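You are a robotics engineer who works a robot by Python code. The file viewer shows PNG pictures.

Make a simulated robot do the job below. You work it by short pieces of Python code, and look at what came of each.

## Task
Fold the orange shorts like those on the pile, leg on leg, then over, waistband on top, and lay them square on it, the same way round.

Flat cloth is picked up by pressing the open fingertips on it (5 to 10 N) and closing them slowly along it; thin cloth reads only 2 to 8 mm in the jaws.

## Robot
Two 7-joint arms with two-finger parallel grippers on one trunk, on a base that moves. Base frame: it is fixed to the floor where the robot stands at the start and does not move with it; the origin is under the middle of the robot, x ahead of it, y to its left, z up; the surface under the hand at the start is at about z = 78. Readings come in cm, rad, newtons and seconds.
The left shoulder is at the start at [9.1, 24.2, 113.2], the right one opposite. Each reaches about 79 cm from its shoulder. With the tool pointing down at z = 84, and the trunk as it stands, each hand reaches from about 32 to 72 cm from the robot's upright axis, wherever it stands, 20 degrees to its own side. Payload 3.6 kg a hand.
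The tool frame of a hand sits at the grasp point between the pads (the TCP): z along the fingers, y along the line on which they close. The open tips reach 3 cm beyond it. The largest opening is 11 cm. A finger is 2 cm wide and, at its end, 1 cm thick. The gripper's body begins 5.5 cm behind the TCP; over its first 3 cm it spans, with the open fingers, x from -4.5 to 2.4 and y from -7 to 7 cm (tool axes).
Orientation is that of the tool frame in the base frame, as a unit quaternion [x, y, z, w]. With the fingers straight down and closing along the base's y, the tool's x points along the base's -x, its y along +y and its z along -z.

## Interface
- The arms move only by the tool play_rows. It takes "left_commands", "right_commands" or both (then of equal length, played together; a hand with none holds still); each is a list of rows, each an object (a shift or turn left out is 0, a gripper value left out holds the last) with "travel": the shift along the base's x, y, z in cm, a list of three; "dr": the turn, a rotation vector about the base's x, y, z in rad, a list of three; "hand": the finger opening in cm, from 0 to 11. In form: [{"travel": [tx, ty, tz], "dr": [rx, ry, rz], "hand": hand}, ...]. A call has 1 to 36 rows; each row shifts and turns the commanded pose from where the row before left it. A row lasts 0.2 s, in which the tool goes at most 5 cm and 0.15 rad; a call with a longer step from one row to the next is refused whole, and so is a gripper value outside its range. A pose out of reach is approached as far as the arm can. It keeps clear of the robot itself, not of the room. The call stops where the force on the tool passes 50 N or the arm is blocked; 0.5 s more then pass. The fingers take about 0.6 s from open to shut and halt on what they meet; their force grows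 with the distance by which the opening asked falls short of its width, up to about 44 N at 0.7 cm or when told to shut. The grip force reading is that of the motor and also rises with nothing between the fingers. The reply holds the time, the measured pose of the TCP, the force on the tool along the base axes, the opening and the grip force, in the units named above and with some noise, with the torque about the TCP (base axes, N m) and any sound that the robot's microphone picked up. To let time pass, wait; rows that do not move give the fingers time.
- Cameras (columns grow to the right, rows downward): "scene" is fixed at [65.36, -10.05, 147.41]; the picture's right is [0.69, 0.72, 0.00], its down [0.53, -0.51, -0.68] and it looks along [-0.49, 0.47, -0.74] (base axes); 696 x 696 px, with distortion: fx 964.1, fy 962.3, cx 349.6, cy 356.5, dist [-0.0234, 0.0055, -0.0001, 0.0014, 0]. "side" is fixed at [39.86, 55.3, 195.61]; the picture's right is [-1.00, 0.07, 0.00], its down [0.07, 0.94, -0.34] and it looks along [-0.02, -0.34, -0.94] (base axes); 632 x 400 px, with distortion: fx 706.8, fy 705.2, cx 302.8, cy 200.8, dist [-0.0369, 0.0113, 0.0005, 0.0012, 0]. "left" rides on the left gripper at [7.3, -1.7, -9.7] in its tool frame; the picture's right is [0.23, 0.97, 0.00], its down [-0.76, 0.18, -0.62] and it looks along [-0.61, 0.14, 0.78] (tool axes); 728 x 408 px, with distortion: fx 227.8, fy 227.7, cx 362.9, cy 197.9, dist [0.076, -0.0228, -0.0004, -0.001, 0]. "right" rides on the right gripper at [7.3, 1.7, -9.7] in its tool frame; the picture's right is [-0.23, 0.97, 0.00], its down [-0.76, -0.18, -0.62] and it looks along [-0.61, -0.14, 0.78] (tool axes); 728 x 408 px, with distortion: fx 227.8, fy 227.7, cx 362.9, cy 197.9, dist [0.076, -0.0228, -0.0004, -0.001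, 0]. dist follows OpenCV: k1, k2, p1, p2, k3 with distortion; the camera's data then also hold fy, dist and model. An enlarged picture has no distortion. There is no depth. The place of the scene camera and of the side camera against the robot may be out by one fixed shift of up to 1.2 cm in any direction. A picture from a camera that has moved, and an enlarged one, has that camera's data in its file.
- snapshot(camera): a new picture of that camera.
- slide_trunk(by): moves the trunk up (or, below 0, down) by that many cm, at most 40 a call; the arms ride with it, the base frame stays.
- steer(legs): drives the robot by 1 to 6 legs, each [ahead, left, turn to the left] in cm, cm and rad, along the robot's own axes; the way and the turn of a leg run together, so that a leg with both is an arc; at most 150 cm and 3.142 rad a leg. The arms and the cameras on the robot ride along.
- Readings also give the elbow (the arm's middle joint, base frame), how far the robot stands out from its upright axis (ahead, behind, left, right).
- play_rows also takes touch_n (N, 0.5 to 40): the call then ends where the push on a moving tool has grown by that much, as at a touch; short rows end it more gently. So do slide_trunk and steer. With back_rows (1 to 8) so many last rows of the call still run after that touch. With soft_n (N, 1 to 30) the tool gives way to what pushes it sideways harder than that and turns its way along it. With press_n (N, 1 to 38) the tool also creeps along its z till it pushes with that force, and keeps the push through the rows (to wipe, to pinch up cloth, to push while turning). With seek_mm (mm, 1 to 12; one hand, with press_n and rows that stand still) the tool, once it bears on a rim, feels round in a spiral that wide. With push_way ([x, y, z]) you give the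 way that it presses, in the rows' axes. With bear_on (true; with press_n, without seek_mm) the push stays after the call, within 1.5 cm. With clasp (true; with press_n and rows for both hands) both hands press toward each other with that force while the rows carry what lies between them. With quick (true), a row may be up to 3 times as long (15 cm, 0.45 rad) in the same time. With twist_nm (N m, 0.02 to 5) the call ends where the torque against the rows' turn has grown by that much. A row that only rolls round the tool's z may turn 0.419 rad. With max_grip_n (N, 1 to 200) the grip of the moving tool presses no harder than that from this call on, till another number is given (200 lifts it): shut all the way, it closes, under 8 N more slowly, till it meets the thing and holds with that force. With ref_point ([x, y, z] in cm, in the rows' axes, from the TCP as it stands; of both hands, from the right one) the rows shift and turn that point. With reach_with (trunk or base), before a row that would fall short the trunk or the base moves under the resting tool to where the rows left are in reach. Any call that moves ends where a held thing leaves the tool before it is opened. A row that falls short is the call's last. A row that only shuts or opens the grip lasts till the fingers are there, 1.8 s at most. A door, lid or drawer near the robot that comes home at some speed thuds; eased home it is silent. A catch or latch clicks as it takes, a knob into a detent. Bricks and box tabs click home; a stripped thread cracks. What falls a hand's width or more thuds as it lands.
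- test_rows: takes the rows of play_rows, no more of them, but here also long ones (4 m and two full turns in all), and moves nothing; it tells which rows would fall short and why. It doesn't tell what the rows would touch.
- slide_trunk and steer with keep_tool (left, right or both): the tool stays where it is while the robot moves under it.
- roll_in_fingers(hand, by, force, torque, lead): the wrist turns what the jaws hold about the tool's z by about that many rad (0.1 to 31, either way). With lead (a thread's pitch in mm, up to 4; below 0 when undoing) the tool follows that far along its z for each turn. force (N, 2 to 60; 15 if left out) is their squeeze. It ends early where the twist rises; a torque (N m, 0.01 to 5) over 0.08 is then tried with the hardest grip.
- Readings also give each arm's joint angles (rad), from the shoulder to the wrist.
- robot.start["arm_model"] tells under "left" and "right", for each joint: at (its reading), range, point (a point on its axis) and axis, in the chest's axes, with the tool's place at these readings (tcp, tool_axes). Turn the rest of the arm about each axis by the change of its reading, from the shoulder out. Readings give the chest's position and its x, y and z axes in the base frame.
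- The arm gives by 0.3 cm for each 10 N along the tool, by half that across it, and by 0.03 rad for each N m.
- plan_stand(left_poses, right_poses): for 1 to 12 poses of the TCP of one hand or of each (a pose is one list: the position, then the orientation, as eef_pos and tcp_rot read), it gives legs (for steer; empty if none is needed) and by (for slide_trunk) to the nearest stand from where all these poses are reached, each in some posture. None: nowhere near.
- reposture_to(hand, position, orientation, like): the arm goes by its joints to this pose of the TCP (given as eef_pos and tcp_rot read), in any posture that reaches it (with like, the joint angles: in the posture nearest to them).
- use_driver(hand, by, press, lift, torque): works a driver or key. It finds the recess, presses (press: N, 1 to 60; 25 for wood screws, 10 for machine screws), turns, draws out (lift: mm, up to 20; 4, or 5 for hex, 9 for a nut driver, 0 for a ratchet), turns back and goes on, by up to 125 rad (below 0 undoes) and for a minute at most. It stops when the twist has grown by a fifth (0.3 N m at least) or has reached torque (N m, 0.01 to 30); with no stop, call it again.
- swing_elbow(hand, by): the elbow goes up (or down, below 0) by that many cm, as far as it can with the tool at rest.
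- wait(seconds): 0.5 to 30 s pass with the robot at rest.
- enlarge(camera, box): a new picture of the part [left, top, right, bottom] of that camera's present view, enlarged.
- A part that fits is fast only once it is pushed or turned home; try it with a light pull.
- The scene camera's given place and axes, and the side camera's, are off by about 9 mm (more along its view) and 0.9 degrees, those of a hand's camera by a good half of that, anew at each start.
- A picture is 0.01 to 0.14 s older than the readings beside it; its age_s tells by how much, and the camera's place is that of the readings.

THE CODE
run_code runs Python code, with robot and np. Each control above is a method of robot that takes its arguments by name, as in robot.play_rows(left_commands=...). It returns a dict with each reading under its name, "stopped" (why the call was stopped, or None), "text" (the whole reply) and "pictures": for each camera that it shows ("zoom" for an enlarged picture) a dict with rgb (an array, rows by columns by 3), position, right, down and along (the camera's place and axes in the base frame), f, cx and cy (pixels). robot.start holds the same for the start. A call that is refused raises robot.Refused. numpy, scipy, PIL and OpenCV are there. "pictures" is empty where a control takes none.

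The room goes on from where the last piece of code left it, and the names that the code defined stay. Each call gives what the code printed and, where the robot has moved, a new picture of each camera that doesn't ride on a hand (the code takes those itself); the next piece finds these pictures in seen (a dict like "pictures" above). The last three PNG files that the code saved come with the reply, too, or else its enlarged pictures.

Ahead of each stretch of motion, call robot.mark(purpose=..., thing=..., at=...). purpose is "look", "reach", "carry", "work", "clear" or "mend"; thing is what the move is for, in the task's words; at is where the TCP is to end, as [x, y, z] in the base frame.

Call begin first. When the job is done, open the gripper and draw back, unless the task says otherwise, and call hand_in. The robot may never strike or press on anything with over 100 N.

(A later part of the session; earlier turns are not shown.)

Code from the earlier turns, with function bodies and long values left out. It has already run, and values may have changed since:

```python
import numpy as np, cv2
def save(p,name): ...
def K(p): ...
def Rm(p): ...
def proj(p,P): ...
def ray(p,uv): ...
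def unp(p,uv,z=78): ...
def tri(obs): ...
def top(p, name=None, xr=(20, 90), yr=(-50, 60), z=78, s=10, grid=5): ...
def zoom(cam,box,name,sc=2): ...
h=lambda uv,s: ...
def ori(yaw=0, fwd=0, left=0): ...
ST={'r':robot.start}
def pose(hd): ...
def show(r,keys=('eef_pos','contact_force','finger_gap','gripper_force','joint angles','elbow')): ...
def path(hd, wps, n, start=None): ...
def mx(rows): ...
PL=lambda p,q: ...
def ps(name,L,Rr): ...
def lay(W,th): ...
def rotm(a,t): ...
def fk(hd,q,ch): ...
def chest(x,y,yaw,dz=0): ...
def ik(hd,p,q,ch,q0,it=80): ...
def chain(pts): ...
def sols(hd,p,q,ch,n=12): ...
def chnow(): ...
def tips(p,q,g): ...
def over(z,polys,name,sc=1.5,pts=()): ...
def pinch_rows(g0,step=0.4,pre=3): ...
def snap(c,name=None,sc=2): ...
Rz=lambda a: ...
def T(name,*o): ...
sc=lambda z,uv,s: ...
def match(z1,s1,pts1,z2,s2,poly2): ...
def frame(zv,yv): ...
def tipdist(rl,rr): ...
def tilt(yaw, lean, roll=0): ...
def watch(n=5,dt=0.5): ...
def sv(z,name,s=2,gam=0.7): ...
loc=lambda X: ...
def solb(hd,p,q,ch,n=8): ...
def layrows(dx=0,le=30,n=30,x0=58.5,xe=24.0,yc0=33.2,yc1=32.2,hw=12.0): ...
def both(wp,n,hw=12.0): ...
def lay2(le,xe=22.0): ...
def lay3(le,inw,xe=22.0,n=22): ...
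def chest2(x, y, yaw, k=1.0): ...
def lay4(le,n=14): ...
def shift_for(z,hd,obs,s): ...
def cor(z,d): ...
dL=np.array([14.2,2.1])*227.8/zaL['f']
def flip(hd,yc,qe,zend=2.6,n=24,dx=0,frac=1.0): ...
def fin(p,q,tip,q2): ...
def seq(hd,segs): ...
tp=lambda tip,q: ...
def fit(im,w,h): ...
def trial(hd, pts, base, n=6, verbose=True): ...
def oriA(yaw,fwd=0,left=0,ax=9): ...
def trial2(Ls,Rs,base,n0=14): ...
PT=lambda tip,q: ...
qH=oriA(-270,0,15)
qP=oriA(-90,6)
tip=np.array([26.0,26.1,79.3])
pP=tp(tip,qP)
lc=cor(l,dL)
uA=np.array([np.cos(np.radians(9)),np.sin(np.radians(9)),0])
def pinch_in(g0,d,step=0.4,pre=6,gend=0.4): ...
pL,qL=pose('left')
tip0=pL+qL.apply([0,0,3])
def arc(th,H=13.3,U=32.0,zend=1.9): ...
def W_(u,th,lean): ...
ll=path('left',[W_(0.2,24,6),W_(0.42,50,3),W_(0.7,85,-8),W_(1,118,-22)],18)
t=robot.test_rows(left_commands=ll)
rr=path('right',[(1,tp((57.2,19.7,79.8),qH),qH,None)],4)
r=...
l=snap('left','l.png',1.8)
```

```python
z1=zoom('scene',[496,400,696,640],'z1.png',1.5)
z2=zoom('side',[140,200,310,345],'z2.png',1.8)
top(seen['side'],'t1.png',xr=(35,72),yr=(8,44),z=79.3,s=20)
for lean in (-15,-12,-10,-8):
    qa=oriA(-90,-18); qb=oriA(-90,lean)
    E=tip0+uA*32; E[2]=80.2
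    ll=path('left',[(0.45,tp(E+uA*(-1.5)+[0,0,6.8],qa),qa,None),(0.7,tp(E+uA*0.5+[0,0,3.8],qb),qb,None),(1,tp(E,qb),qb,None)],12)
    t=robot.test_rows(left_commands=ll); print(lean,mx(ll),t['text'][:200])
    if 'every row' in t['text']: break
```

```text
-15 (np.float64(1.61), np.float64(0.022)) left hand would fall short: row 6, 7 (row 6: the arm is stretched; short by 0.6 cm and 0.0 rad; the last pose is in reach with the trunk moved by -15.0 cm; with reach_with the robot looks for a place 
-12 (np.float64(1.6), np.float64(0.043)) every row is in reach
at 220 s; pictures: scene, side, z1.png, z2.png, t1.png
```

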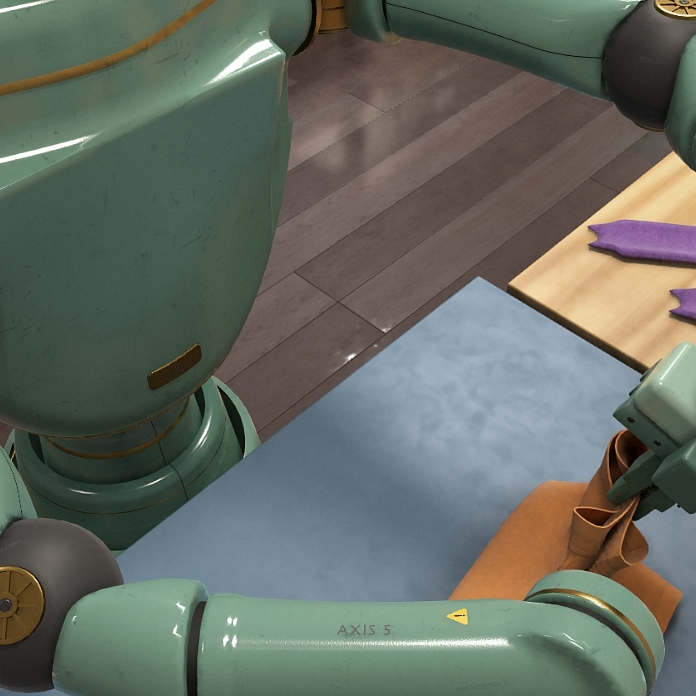

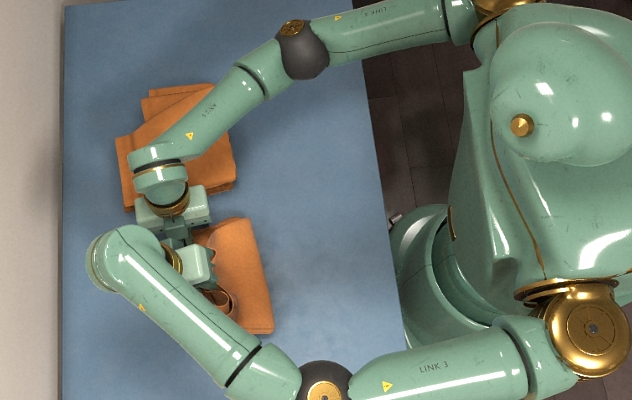

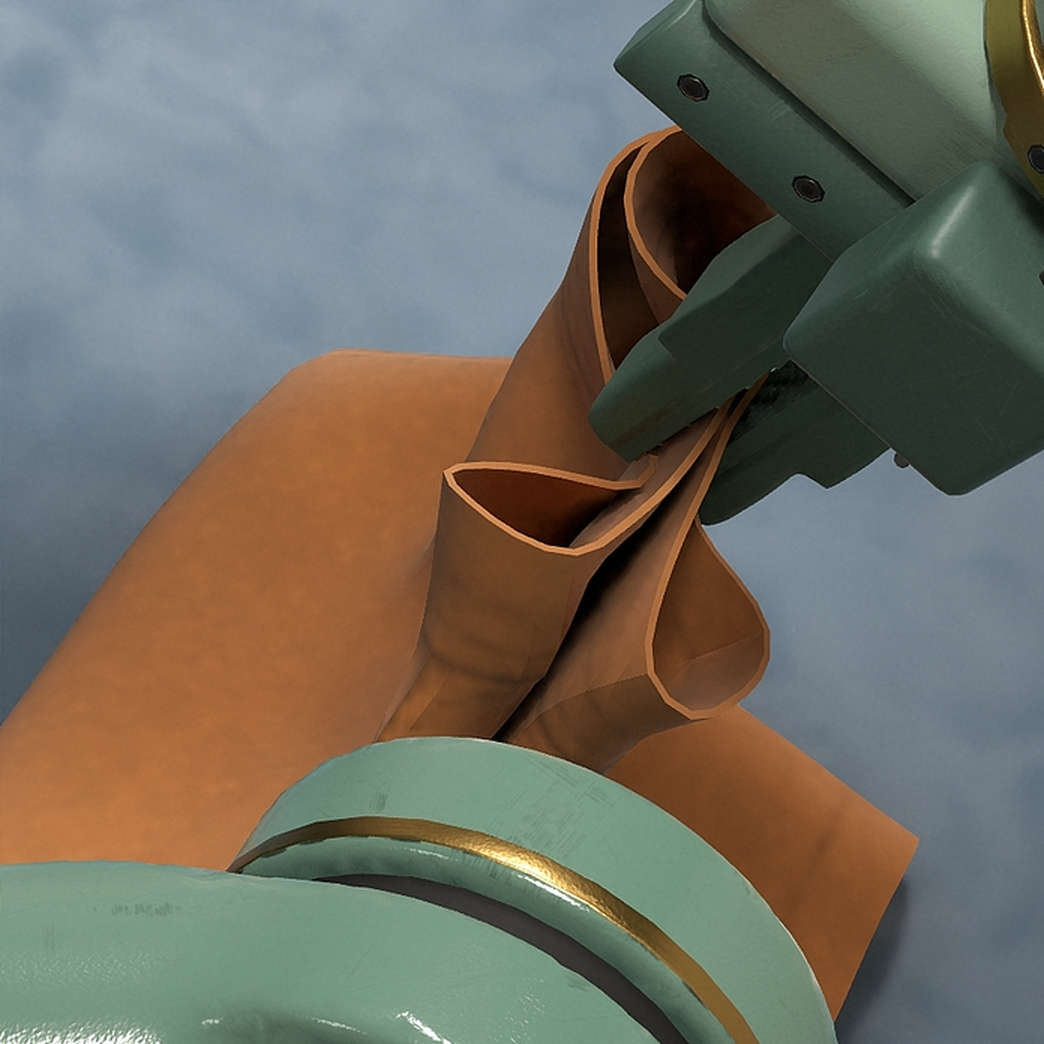

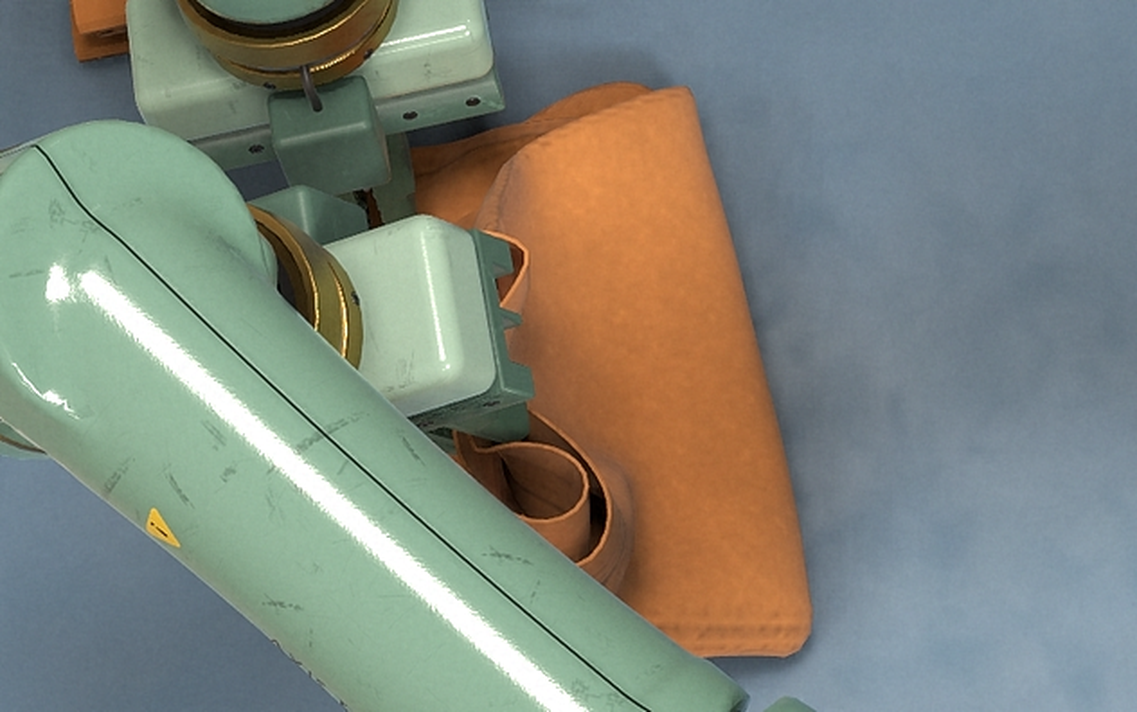

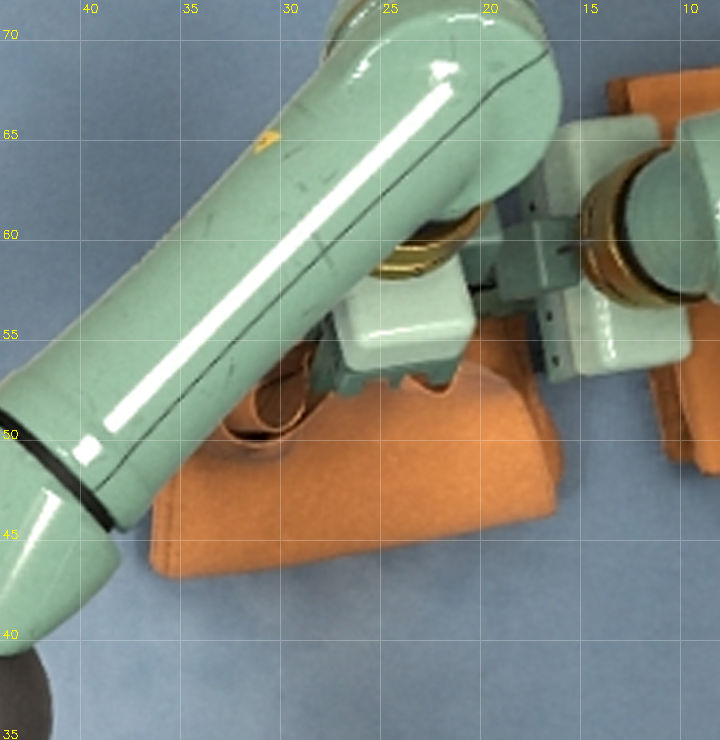

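```python
r=robot.play_rows(left_commands=ll); show(r)
l=snap('left','l.png',1.8); c=snap('right','c.png',1.8)
top(snap('side'),'t1.png',xr=(35,72),yr=(8,44),z=79.3,s=20)
```

```text
t 223.3 stopped None base [-4.32, 20.08, 0.004]
  left eef_pos=[60.44, 31.48, 83.04] contact_force=[-0.3, -0.3, 1.7] finger_gap=0.44 gripper_force=44.5 joint angles=[1.611, -0.051, -1.288, 0.328, 2.028, -2.049, -0.358] elbow=[36.6, 39.8, 105.22] zax [-0.21 -0.03 -0.98] xax [-0.16  0.99 -0.  ]
  right eef_pos=[57.35, 19.0, 81.51] contact_force=[-0.3, -0.2, 4.1] finger_gap=0.48 gripper_force=0.0 joint angles=[1.429, 0.082, -1.182, 0.941, -2.419, 1.772, 1.634] elbow=[35.6, -4.09, 99.91] zax [-0.04  0.25 -0.97] xax [ 0.15 -0.96 -0.25]
at 223 s; pictures: scene, side, l.png, c.png, t1.png
```

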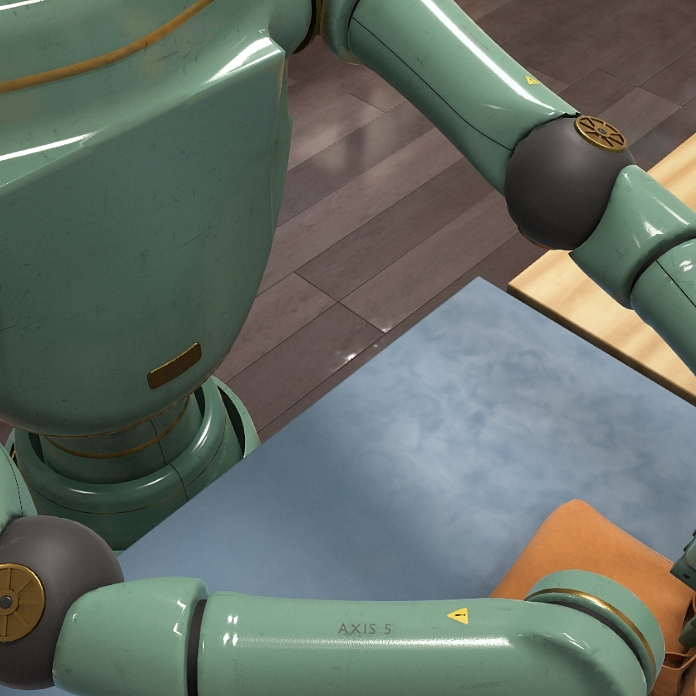

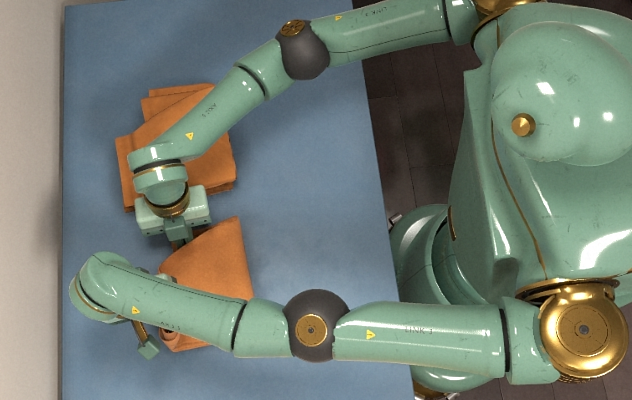

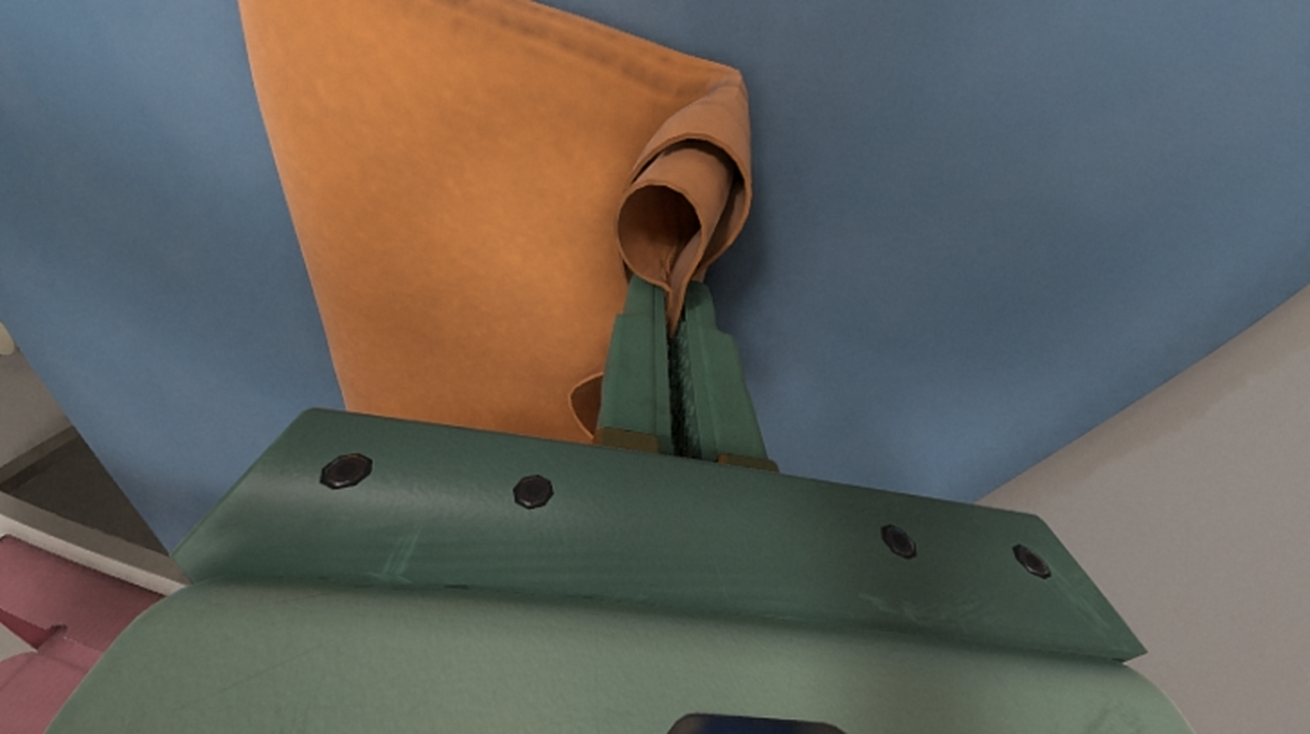

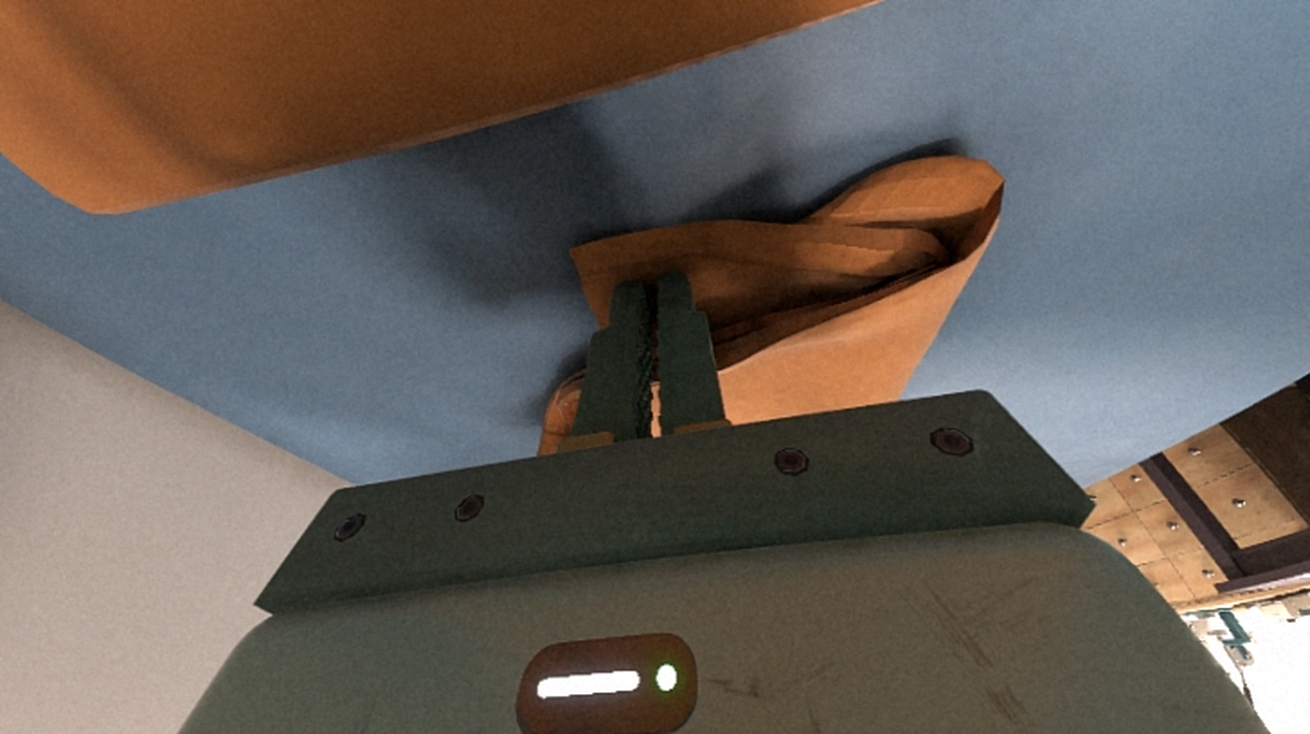

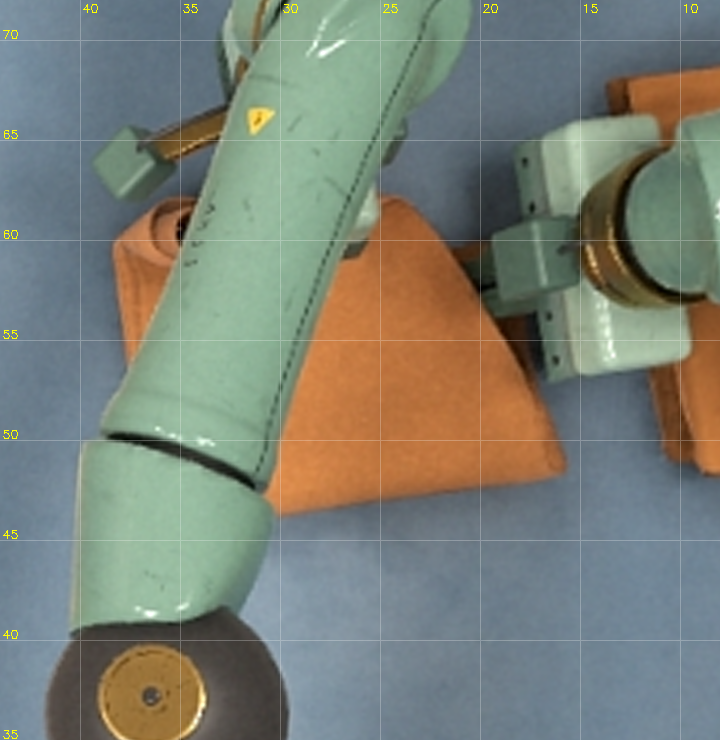

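```python
def TU(u,h,lean):
    q=oriA(-90,lean); return tp(tip0+uA*u+[0,0,h],q),q
robot.mark(purpose='mend',thing='orange shorts (let the fold roll back)',at=[float(a) for a in TU(22.5,11,-25)[0]])
ll=path('left',[(0.45,*TU(28,6.5,-18),None),(1,*TU(22.5,11,-25),None)],9)
t=robot.test_rows(left_commands=ll); print(mx(ll),t['text'][:200])
if 'every row' in t['text']:
    r=robot.play_rows(left_commands=ll); show(r)
l=snap('left','l.png',1.8); c=snap('right','c.png',1.8)
top(snap('side'),'t1.png',xr=(35,72),yr=(8,44),z=79.3,s=20)
```

```text
(np.float64(1.72), np.float64(0.031)) every row is in reach
t 225.6 stopped None base [-4.32, 20.08, 0.004]
  left eef_pos=[51.83, 30.15, 92.09] contact_force=[-0.5, -0.8, 0.4] finger_gap=0.44 gripper_force=43.4 joint angles=[1.698, 0.246, -1.389, 1.018, 2.724, -2.464, 0.38] elbow=[36.91, 48.91, 107.61] zax [-0.42 -0.06 -0.9 ] xax [-0.16  0.99  0.01]
  right eef_pos=[57.35, 19.01, 81.51] contact_force=[-0.1, 0.7, 4.7] finger_gap=0.48 gripper_force=0.1 joint angles=[1.429, 0.082, -1.182, 0.944, -2.419, 1.772, 1.635] elbow=[35.6, -4.09, 99.91] zax [-0.04  0.25 -0.97] xax [ 0.15 -0.96 -0.25]
at 226 s; pictures: scene, side, l.png, c.png, t1.png
```

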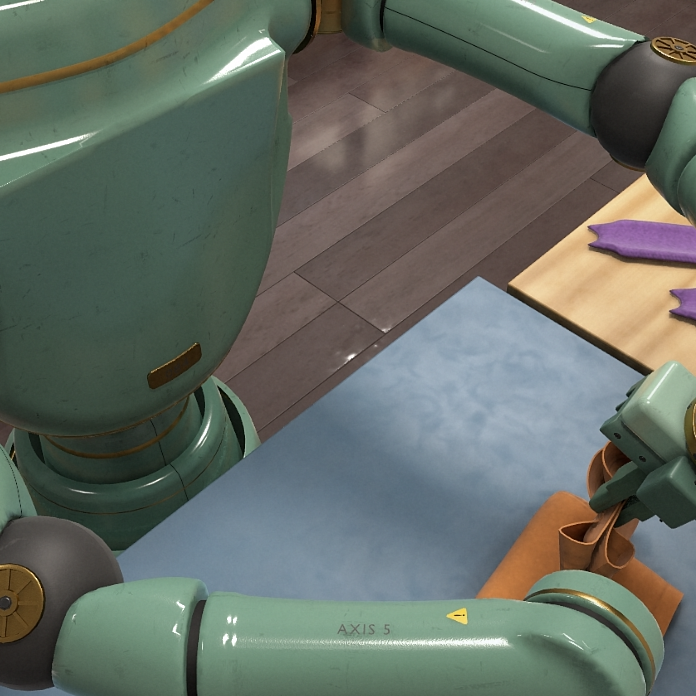

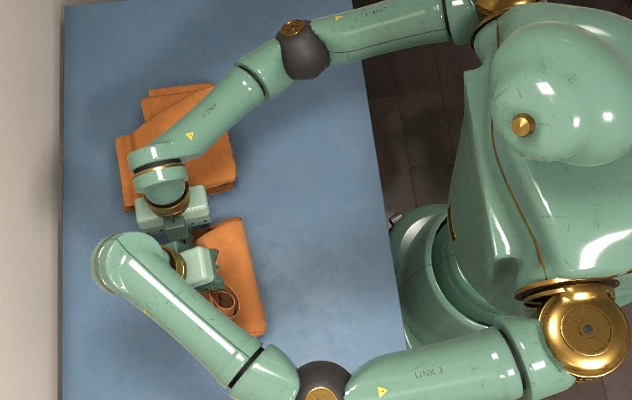

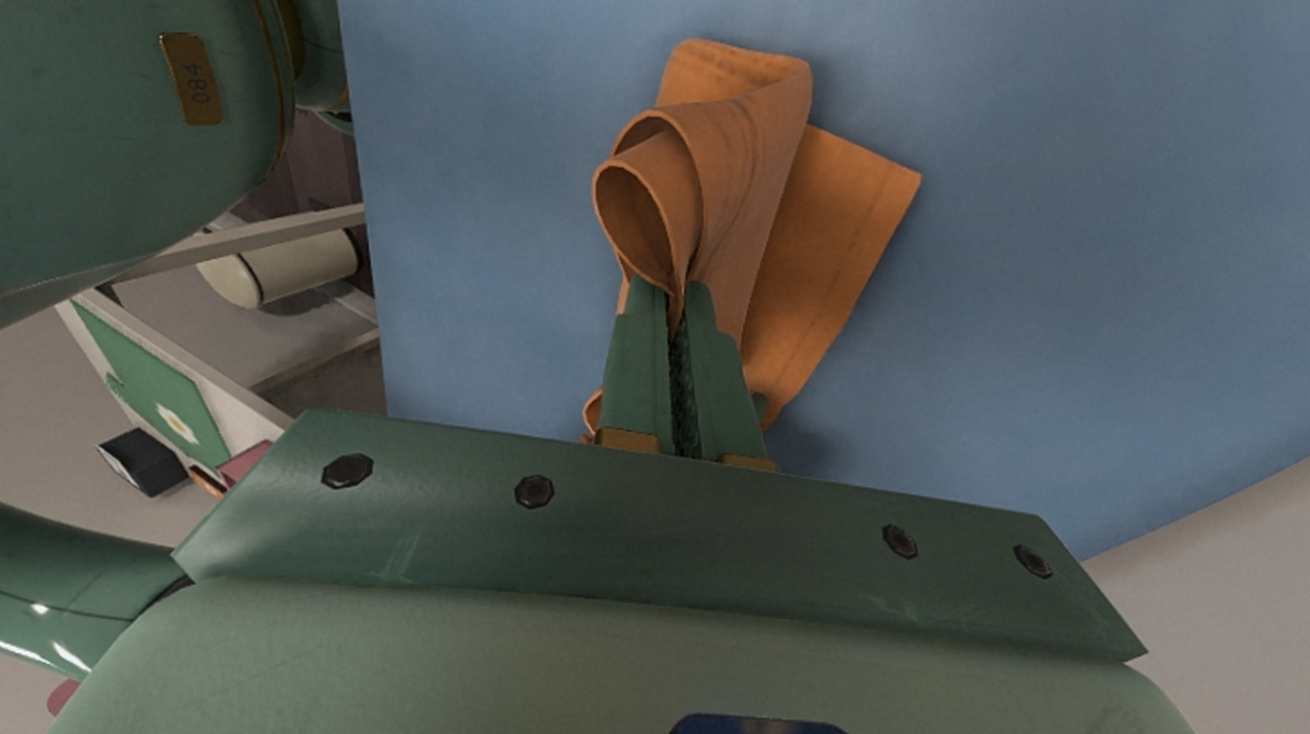

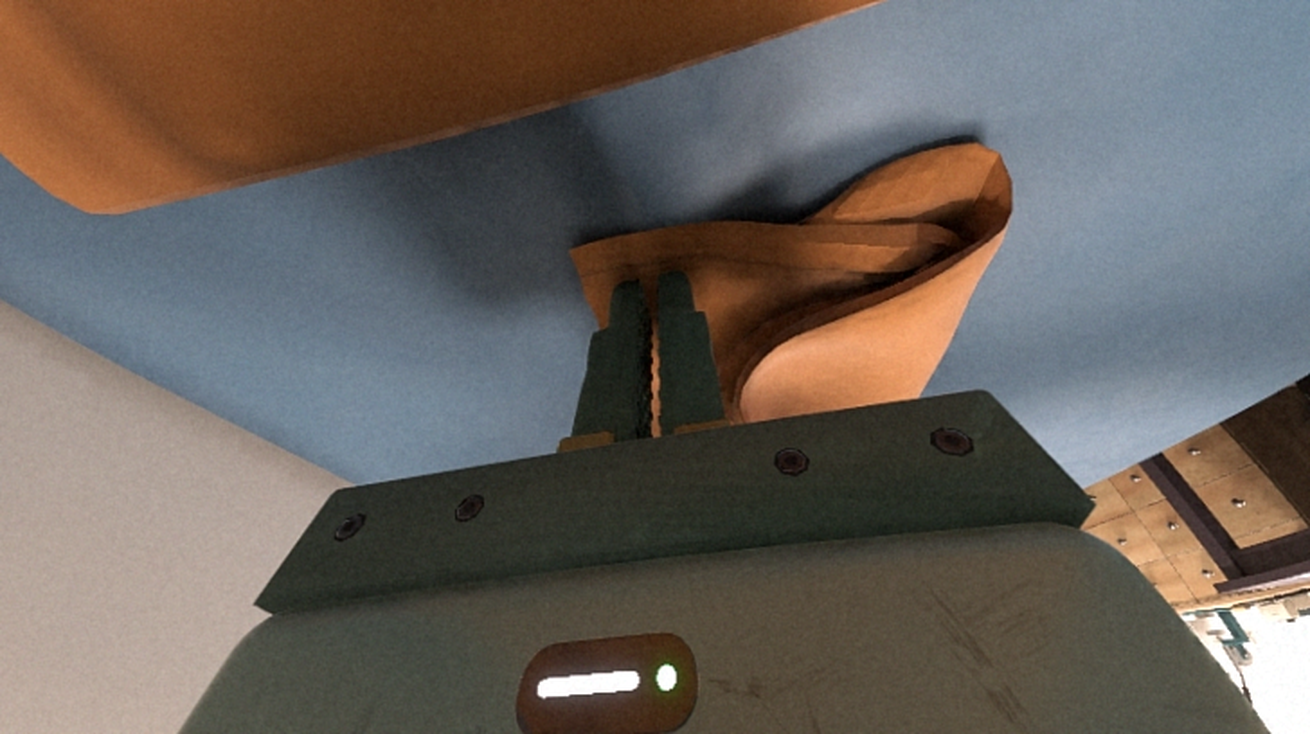

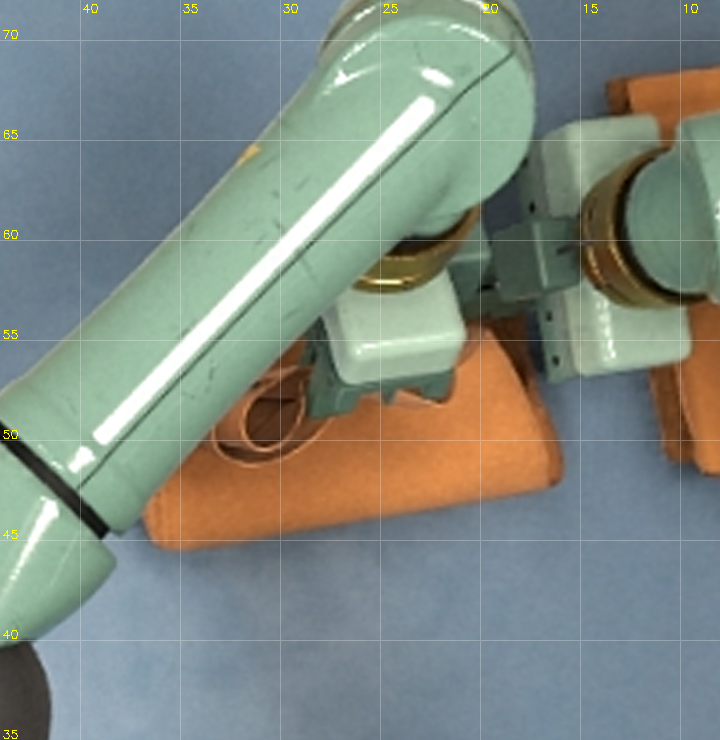

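```python
ll=seq('left',[([(1,*TU(17.5,15.3,-15),None)],5),([(0.5,*TU(23.3,11.6,-24),None),(1,*TU(27.0,7.3,-24),None)],9)])
t=robot.test_rows(left_commands=ll); print(mx(ll),t['text'][:200])
if 'every row' in t['text']:
    r=robot.play_rows(left_commands=ll); show(r)
l=snap('left','l.png',1.8); c=snap('right','c.png',1.8)
top(snap('side'),'t1.png',xr=(35,72),yr=(8,44),z=79.3,s=20)
```

```text
(np.float64(1.85), np.float64(0.044)) every row is in reach
t 228.9 stopped None base [-4.32, 20.08, 0.004]
  left eef_pos=[56.17, 30.83, 88.3] contact_force=[-1.0, -0.8, 0.9] finger_gap=0.44 gripper_force=44.1 joint angles=[1.655, 0.068, -1.328, 0.588, 2.505, -2.445, 0.068] elbow=[37.12, 43.41, 106.39] zax [-0.4  -0.06 -0.91] xax [-0.15  0.99 -0.  ]
  right eef_pos=[57.35, 19.01, 81.51] contact_force=[0.2, 0.1, 4.2] finger_gap=0.48 gripper_force=0.2 joint angles=[1.429, 0.082, -1.182, 0.944, -2.419, 1.772, 1.635] elbow=[35.6, -4.09, 99.91] zax [-0.04  0.25 -0.97] xax [ 0.15 -0.96 -0.25]
at 229 s; pictures: scene, side, l.png, c.png, t1.png
```

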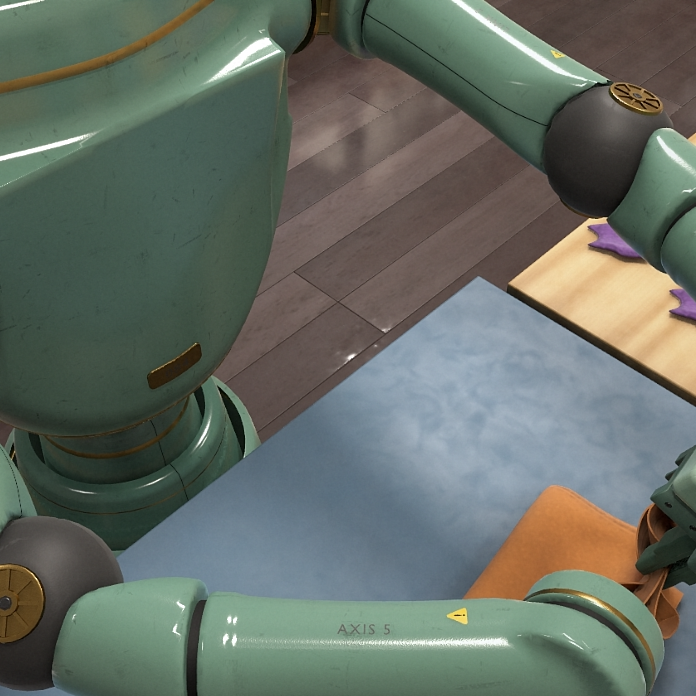

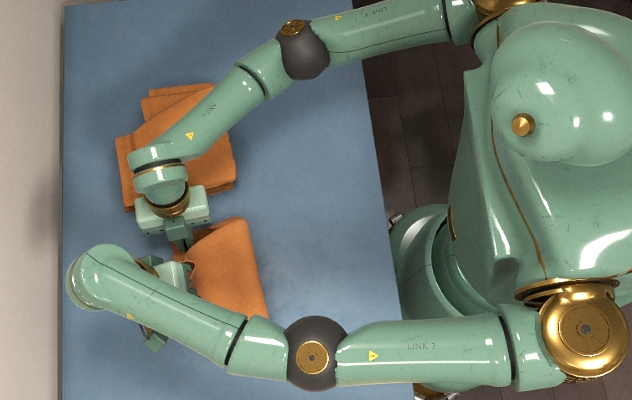

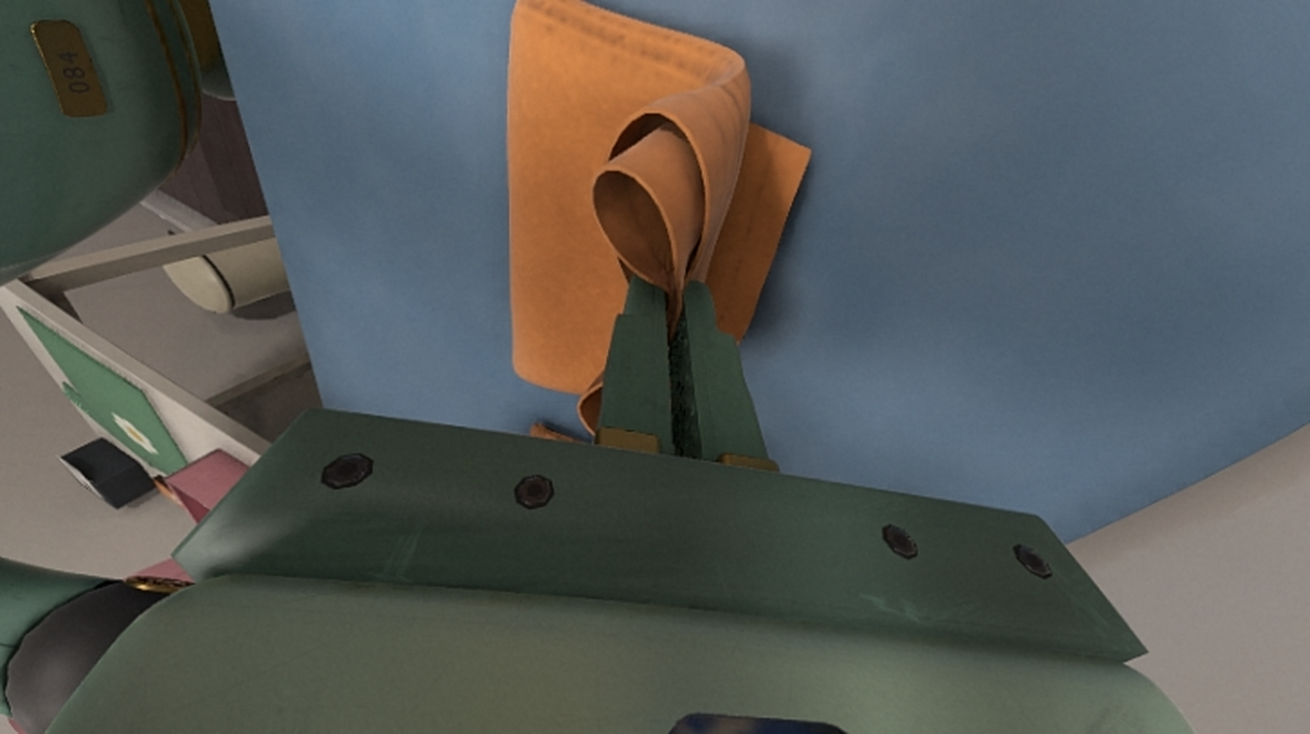

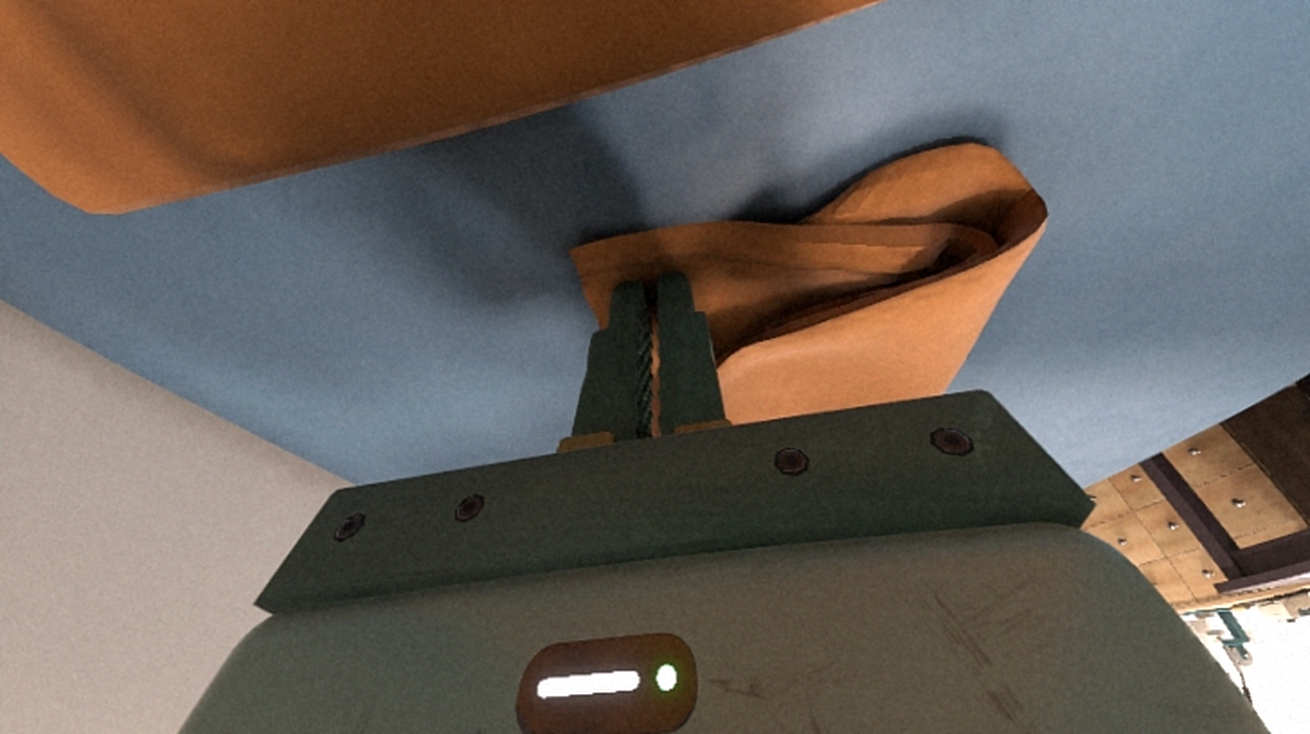

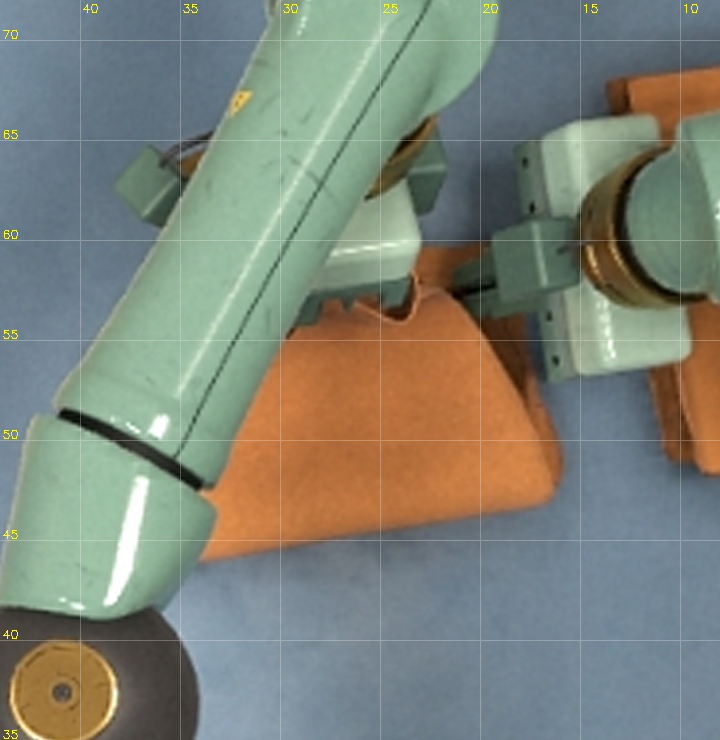

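```python
robot.mark(purpose='work',thing='orange shorts (fold over, waistband on top)',at=[float(a) for a in TU(31.2,2.0,-14)[0]])
for lean in (-17,-15,-13):
    ll=path('left',[(0.5,*TU(29.3,4.6,-20),None),(1,*TU(31.2,2.0,lean),None)],6)
    t=robot.test_rows(left_commands=ll); print(lean,mx(ll),t['text'][:200])
    if 'every row' in t['text']: break
if 'every row' in t['text']:
    r=robot.play_rows(left_commands=ll); show(r)
l=snap('left','l.png',1.8)
z1=zoom('scene',[536,536,696,696],'z1.png',1.3)
z2=zoom('side',[130,205,300,365],'z2.png',1.8)
```

```text
-17 (np.float64(1.32), np.float64(0.028)) left hand would fall short: row 5 (row 5: the arm is stretched; short by 1.3 cm and 0.017 rad; the last pose is in reach with the trunk moved by -15.0 cm; with reach_with the robot looks for a place f
-15 (np.float64(1.31), np.float64(0.036)) every row is in reach
t 230.6 stopped None base [-4.32, 20.08, 0.004]
  left eef_pos=[59.8, 31.52, 83.27] contact_force=[-0.6, -0.2, 1.1] finger_gap=0.44 gripper_force=43.8 joint angles=[1.632, -0.07, -1.339, 0.269, 2.133, -2.098, -0.36] elbow=[36.71, 39.11, 105.39] zax [-0.25 -0.04 -0.97] xax [-0.16  0.99 -0.  ]
  right eef_pos=[57.34, 19.01, 81.53] contact_force=[0.5, -0.8, 2.0] finger_gap=0.48 gripper_force=0.0 joint angles=[1.433, 0.086, -1.182, 0.953, -2.421, 1.778, 1.641] elbow=[35.71, -4.21, 99.71] zax [-0.04  0.25 -0.97] xax [ 0.15 -0.96 -0.25]
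at 231 s; pictures: scene, side, l.png, z1.png, z2.png
```

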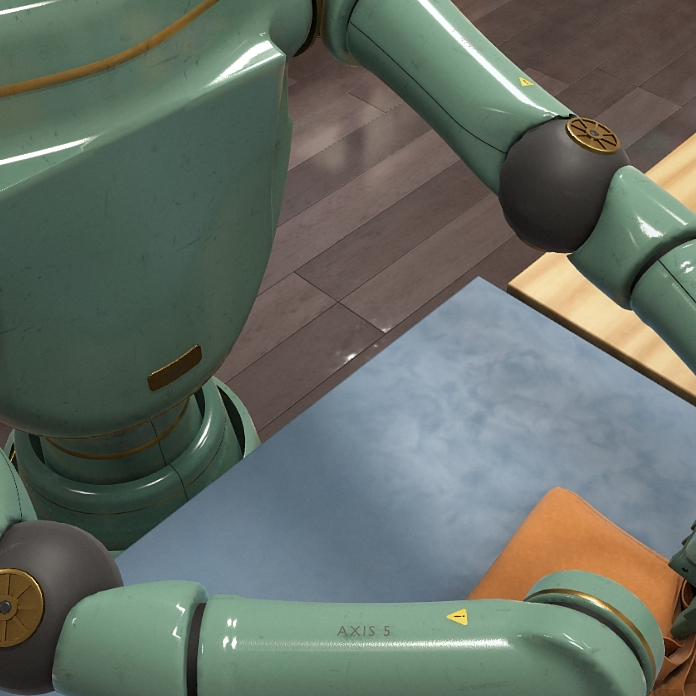

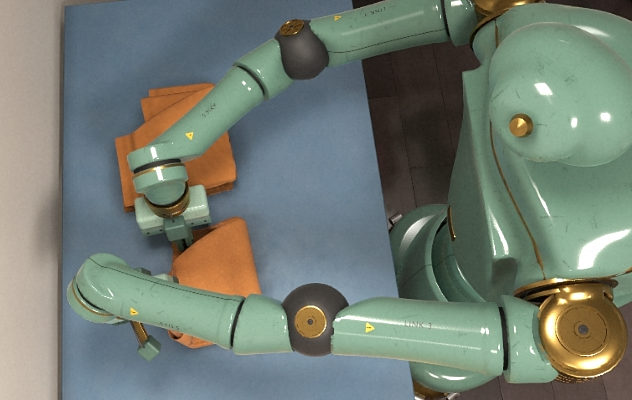

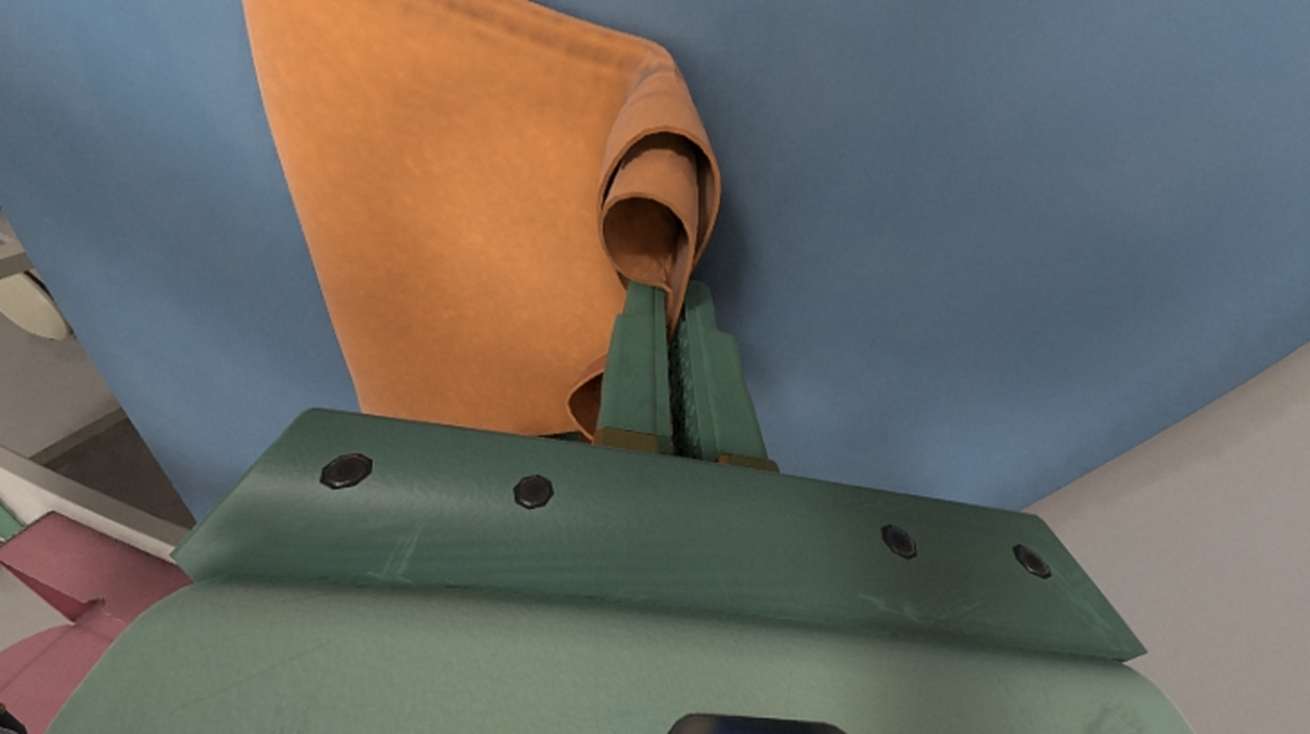

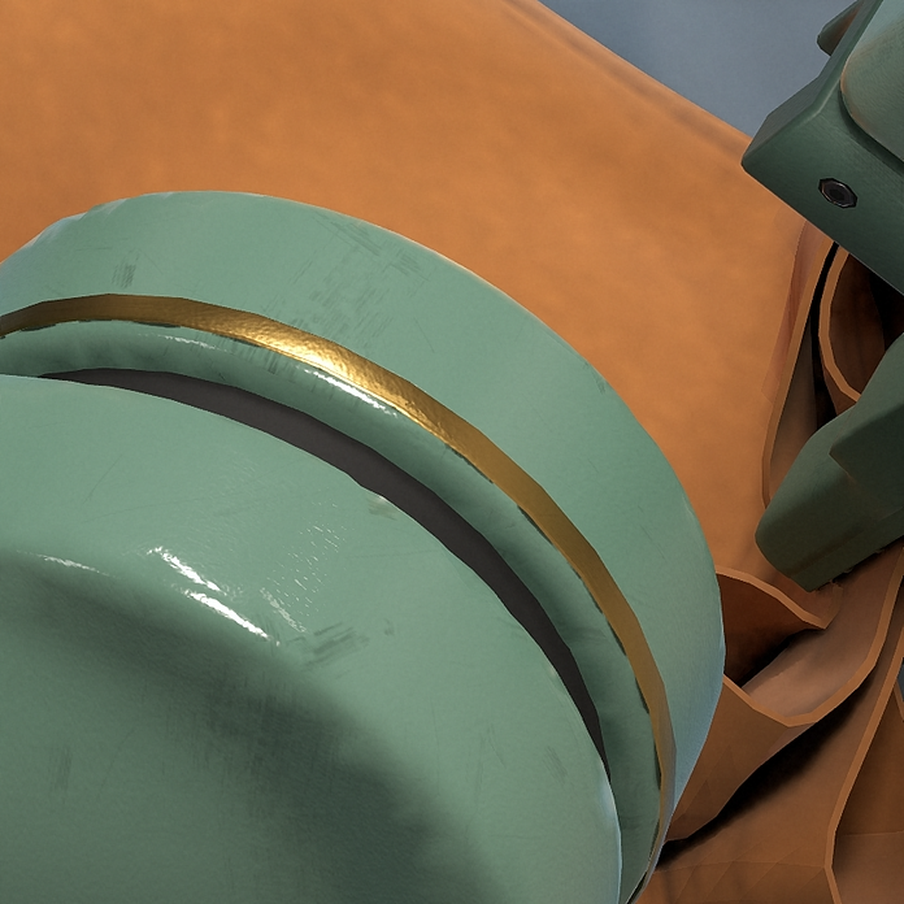

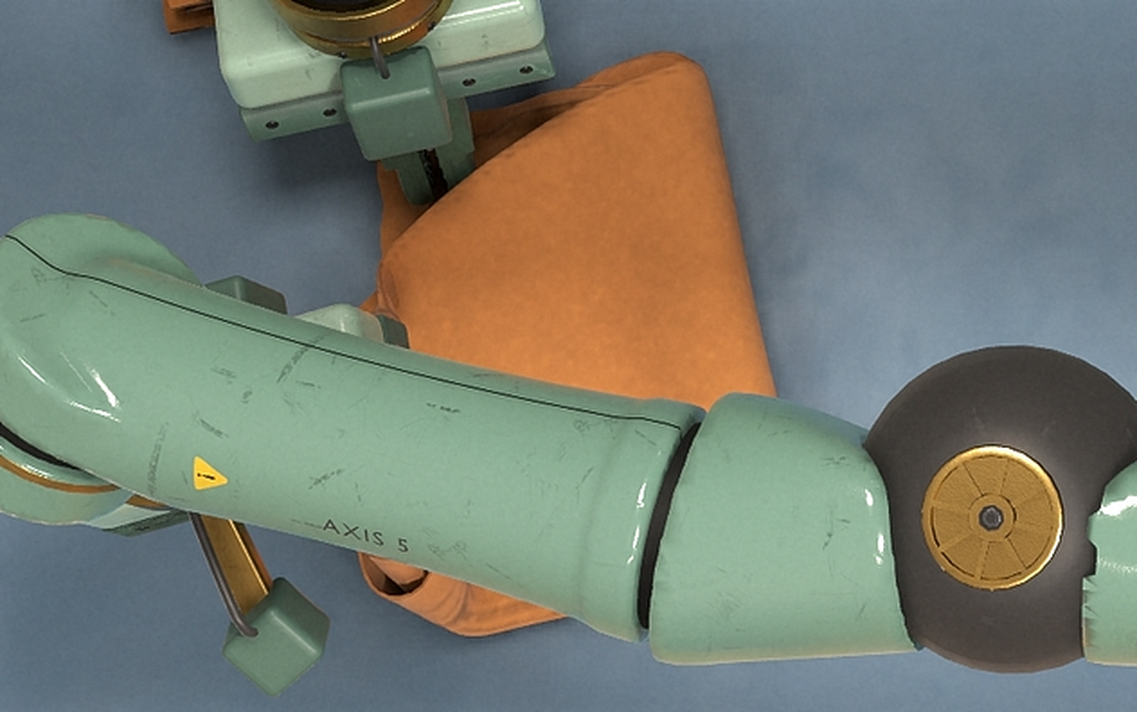

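```python
robot.mark(purpose='clear',thing='orange shorts (waistband)',at=[float(a) for a in TU(34.5,6,0)[0]])
ll=seq('left',[([(1,*TU(33.3,2.1,-6),None)],5),([(0.5,*TU(34.6,3.6,-2),None),(1,*TU(34.8,6.0,0),None)],5)])
for i,x in enumerate(ll): x['hand']=float(np.interp(i,[-1,4],[0.45,4.5]))
t=robot.test_rows(left_commands=ll); print(mx(ll),t['text'][:200])
if 'every row' in t['text']:
    r=robot.play_rows(left_commands=ll); show(r)
l=snap('left','l.png',1.8); c=snap('right','c.png',1.8)
z2=zoom('side',[130,205,300,365],'z2.png',1.8)
```

```text
(np.float64(1.07), np.float64(0.039)) every row is in reach
t 233.0 stopped None base [-4.32, 20.08, 0.004]
  left eef_pos=[62.76, 31.81, 87.28] contact_force=[-0.1, 0.3, 0.8] finger_gap=4.48 gripper_force=0.0 joint angles=[1.651, 0.133, -1.333, 0.738, 1.95, -1.955, -0.192] elbow=[37.1, 45.41, 106.11] zax [ 0. -0. -1.] xax [-0.16  0.99 -0.  ]
  right eef_pos=[57.38, 19.02, 81.51] contact_force=[-0.1, 0.1, 3.9] finger_gap=0.48 gripper_force=0.0 joint angles=[1.431, 0.08, -1.182, 0.941, -2.419, 1.773, 1.634] elbow=[35.59, -4.1, 99.9] zax [-0.04  0.25 -0.97] xax [ 0.15 -0.96 -0.25]
at 233 s; pictures: scene, side, l.png, c.png, z2.png
```

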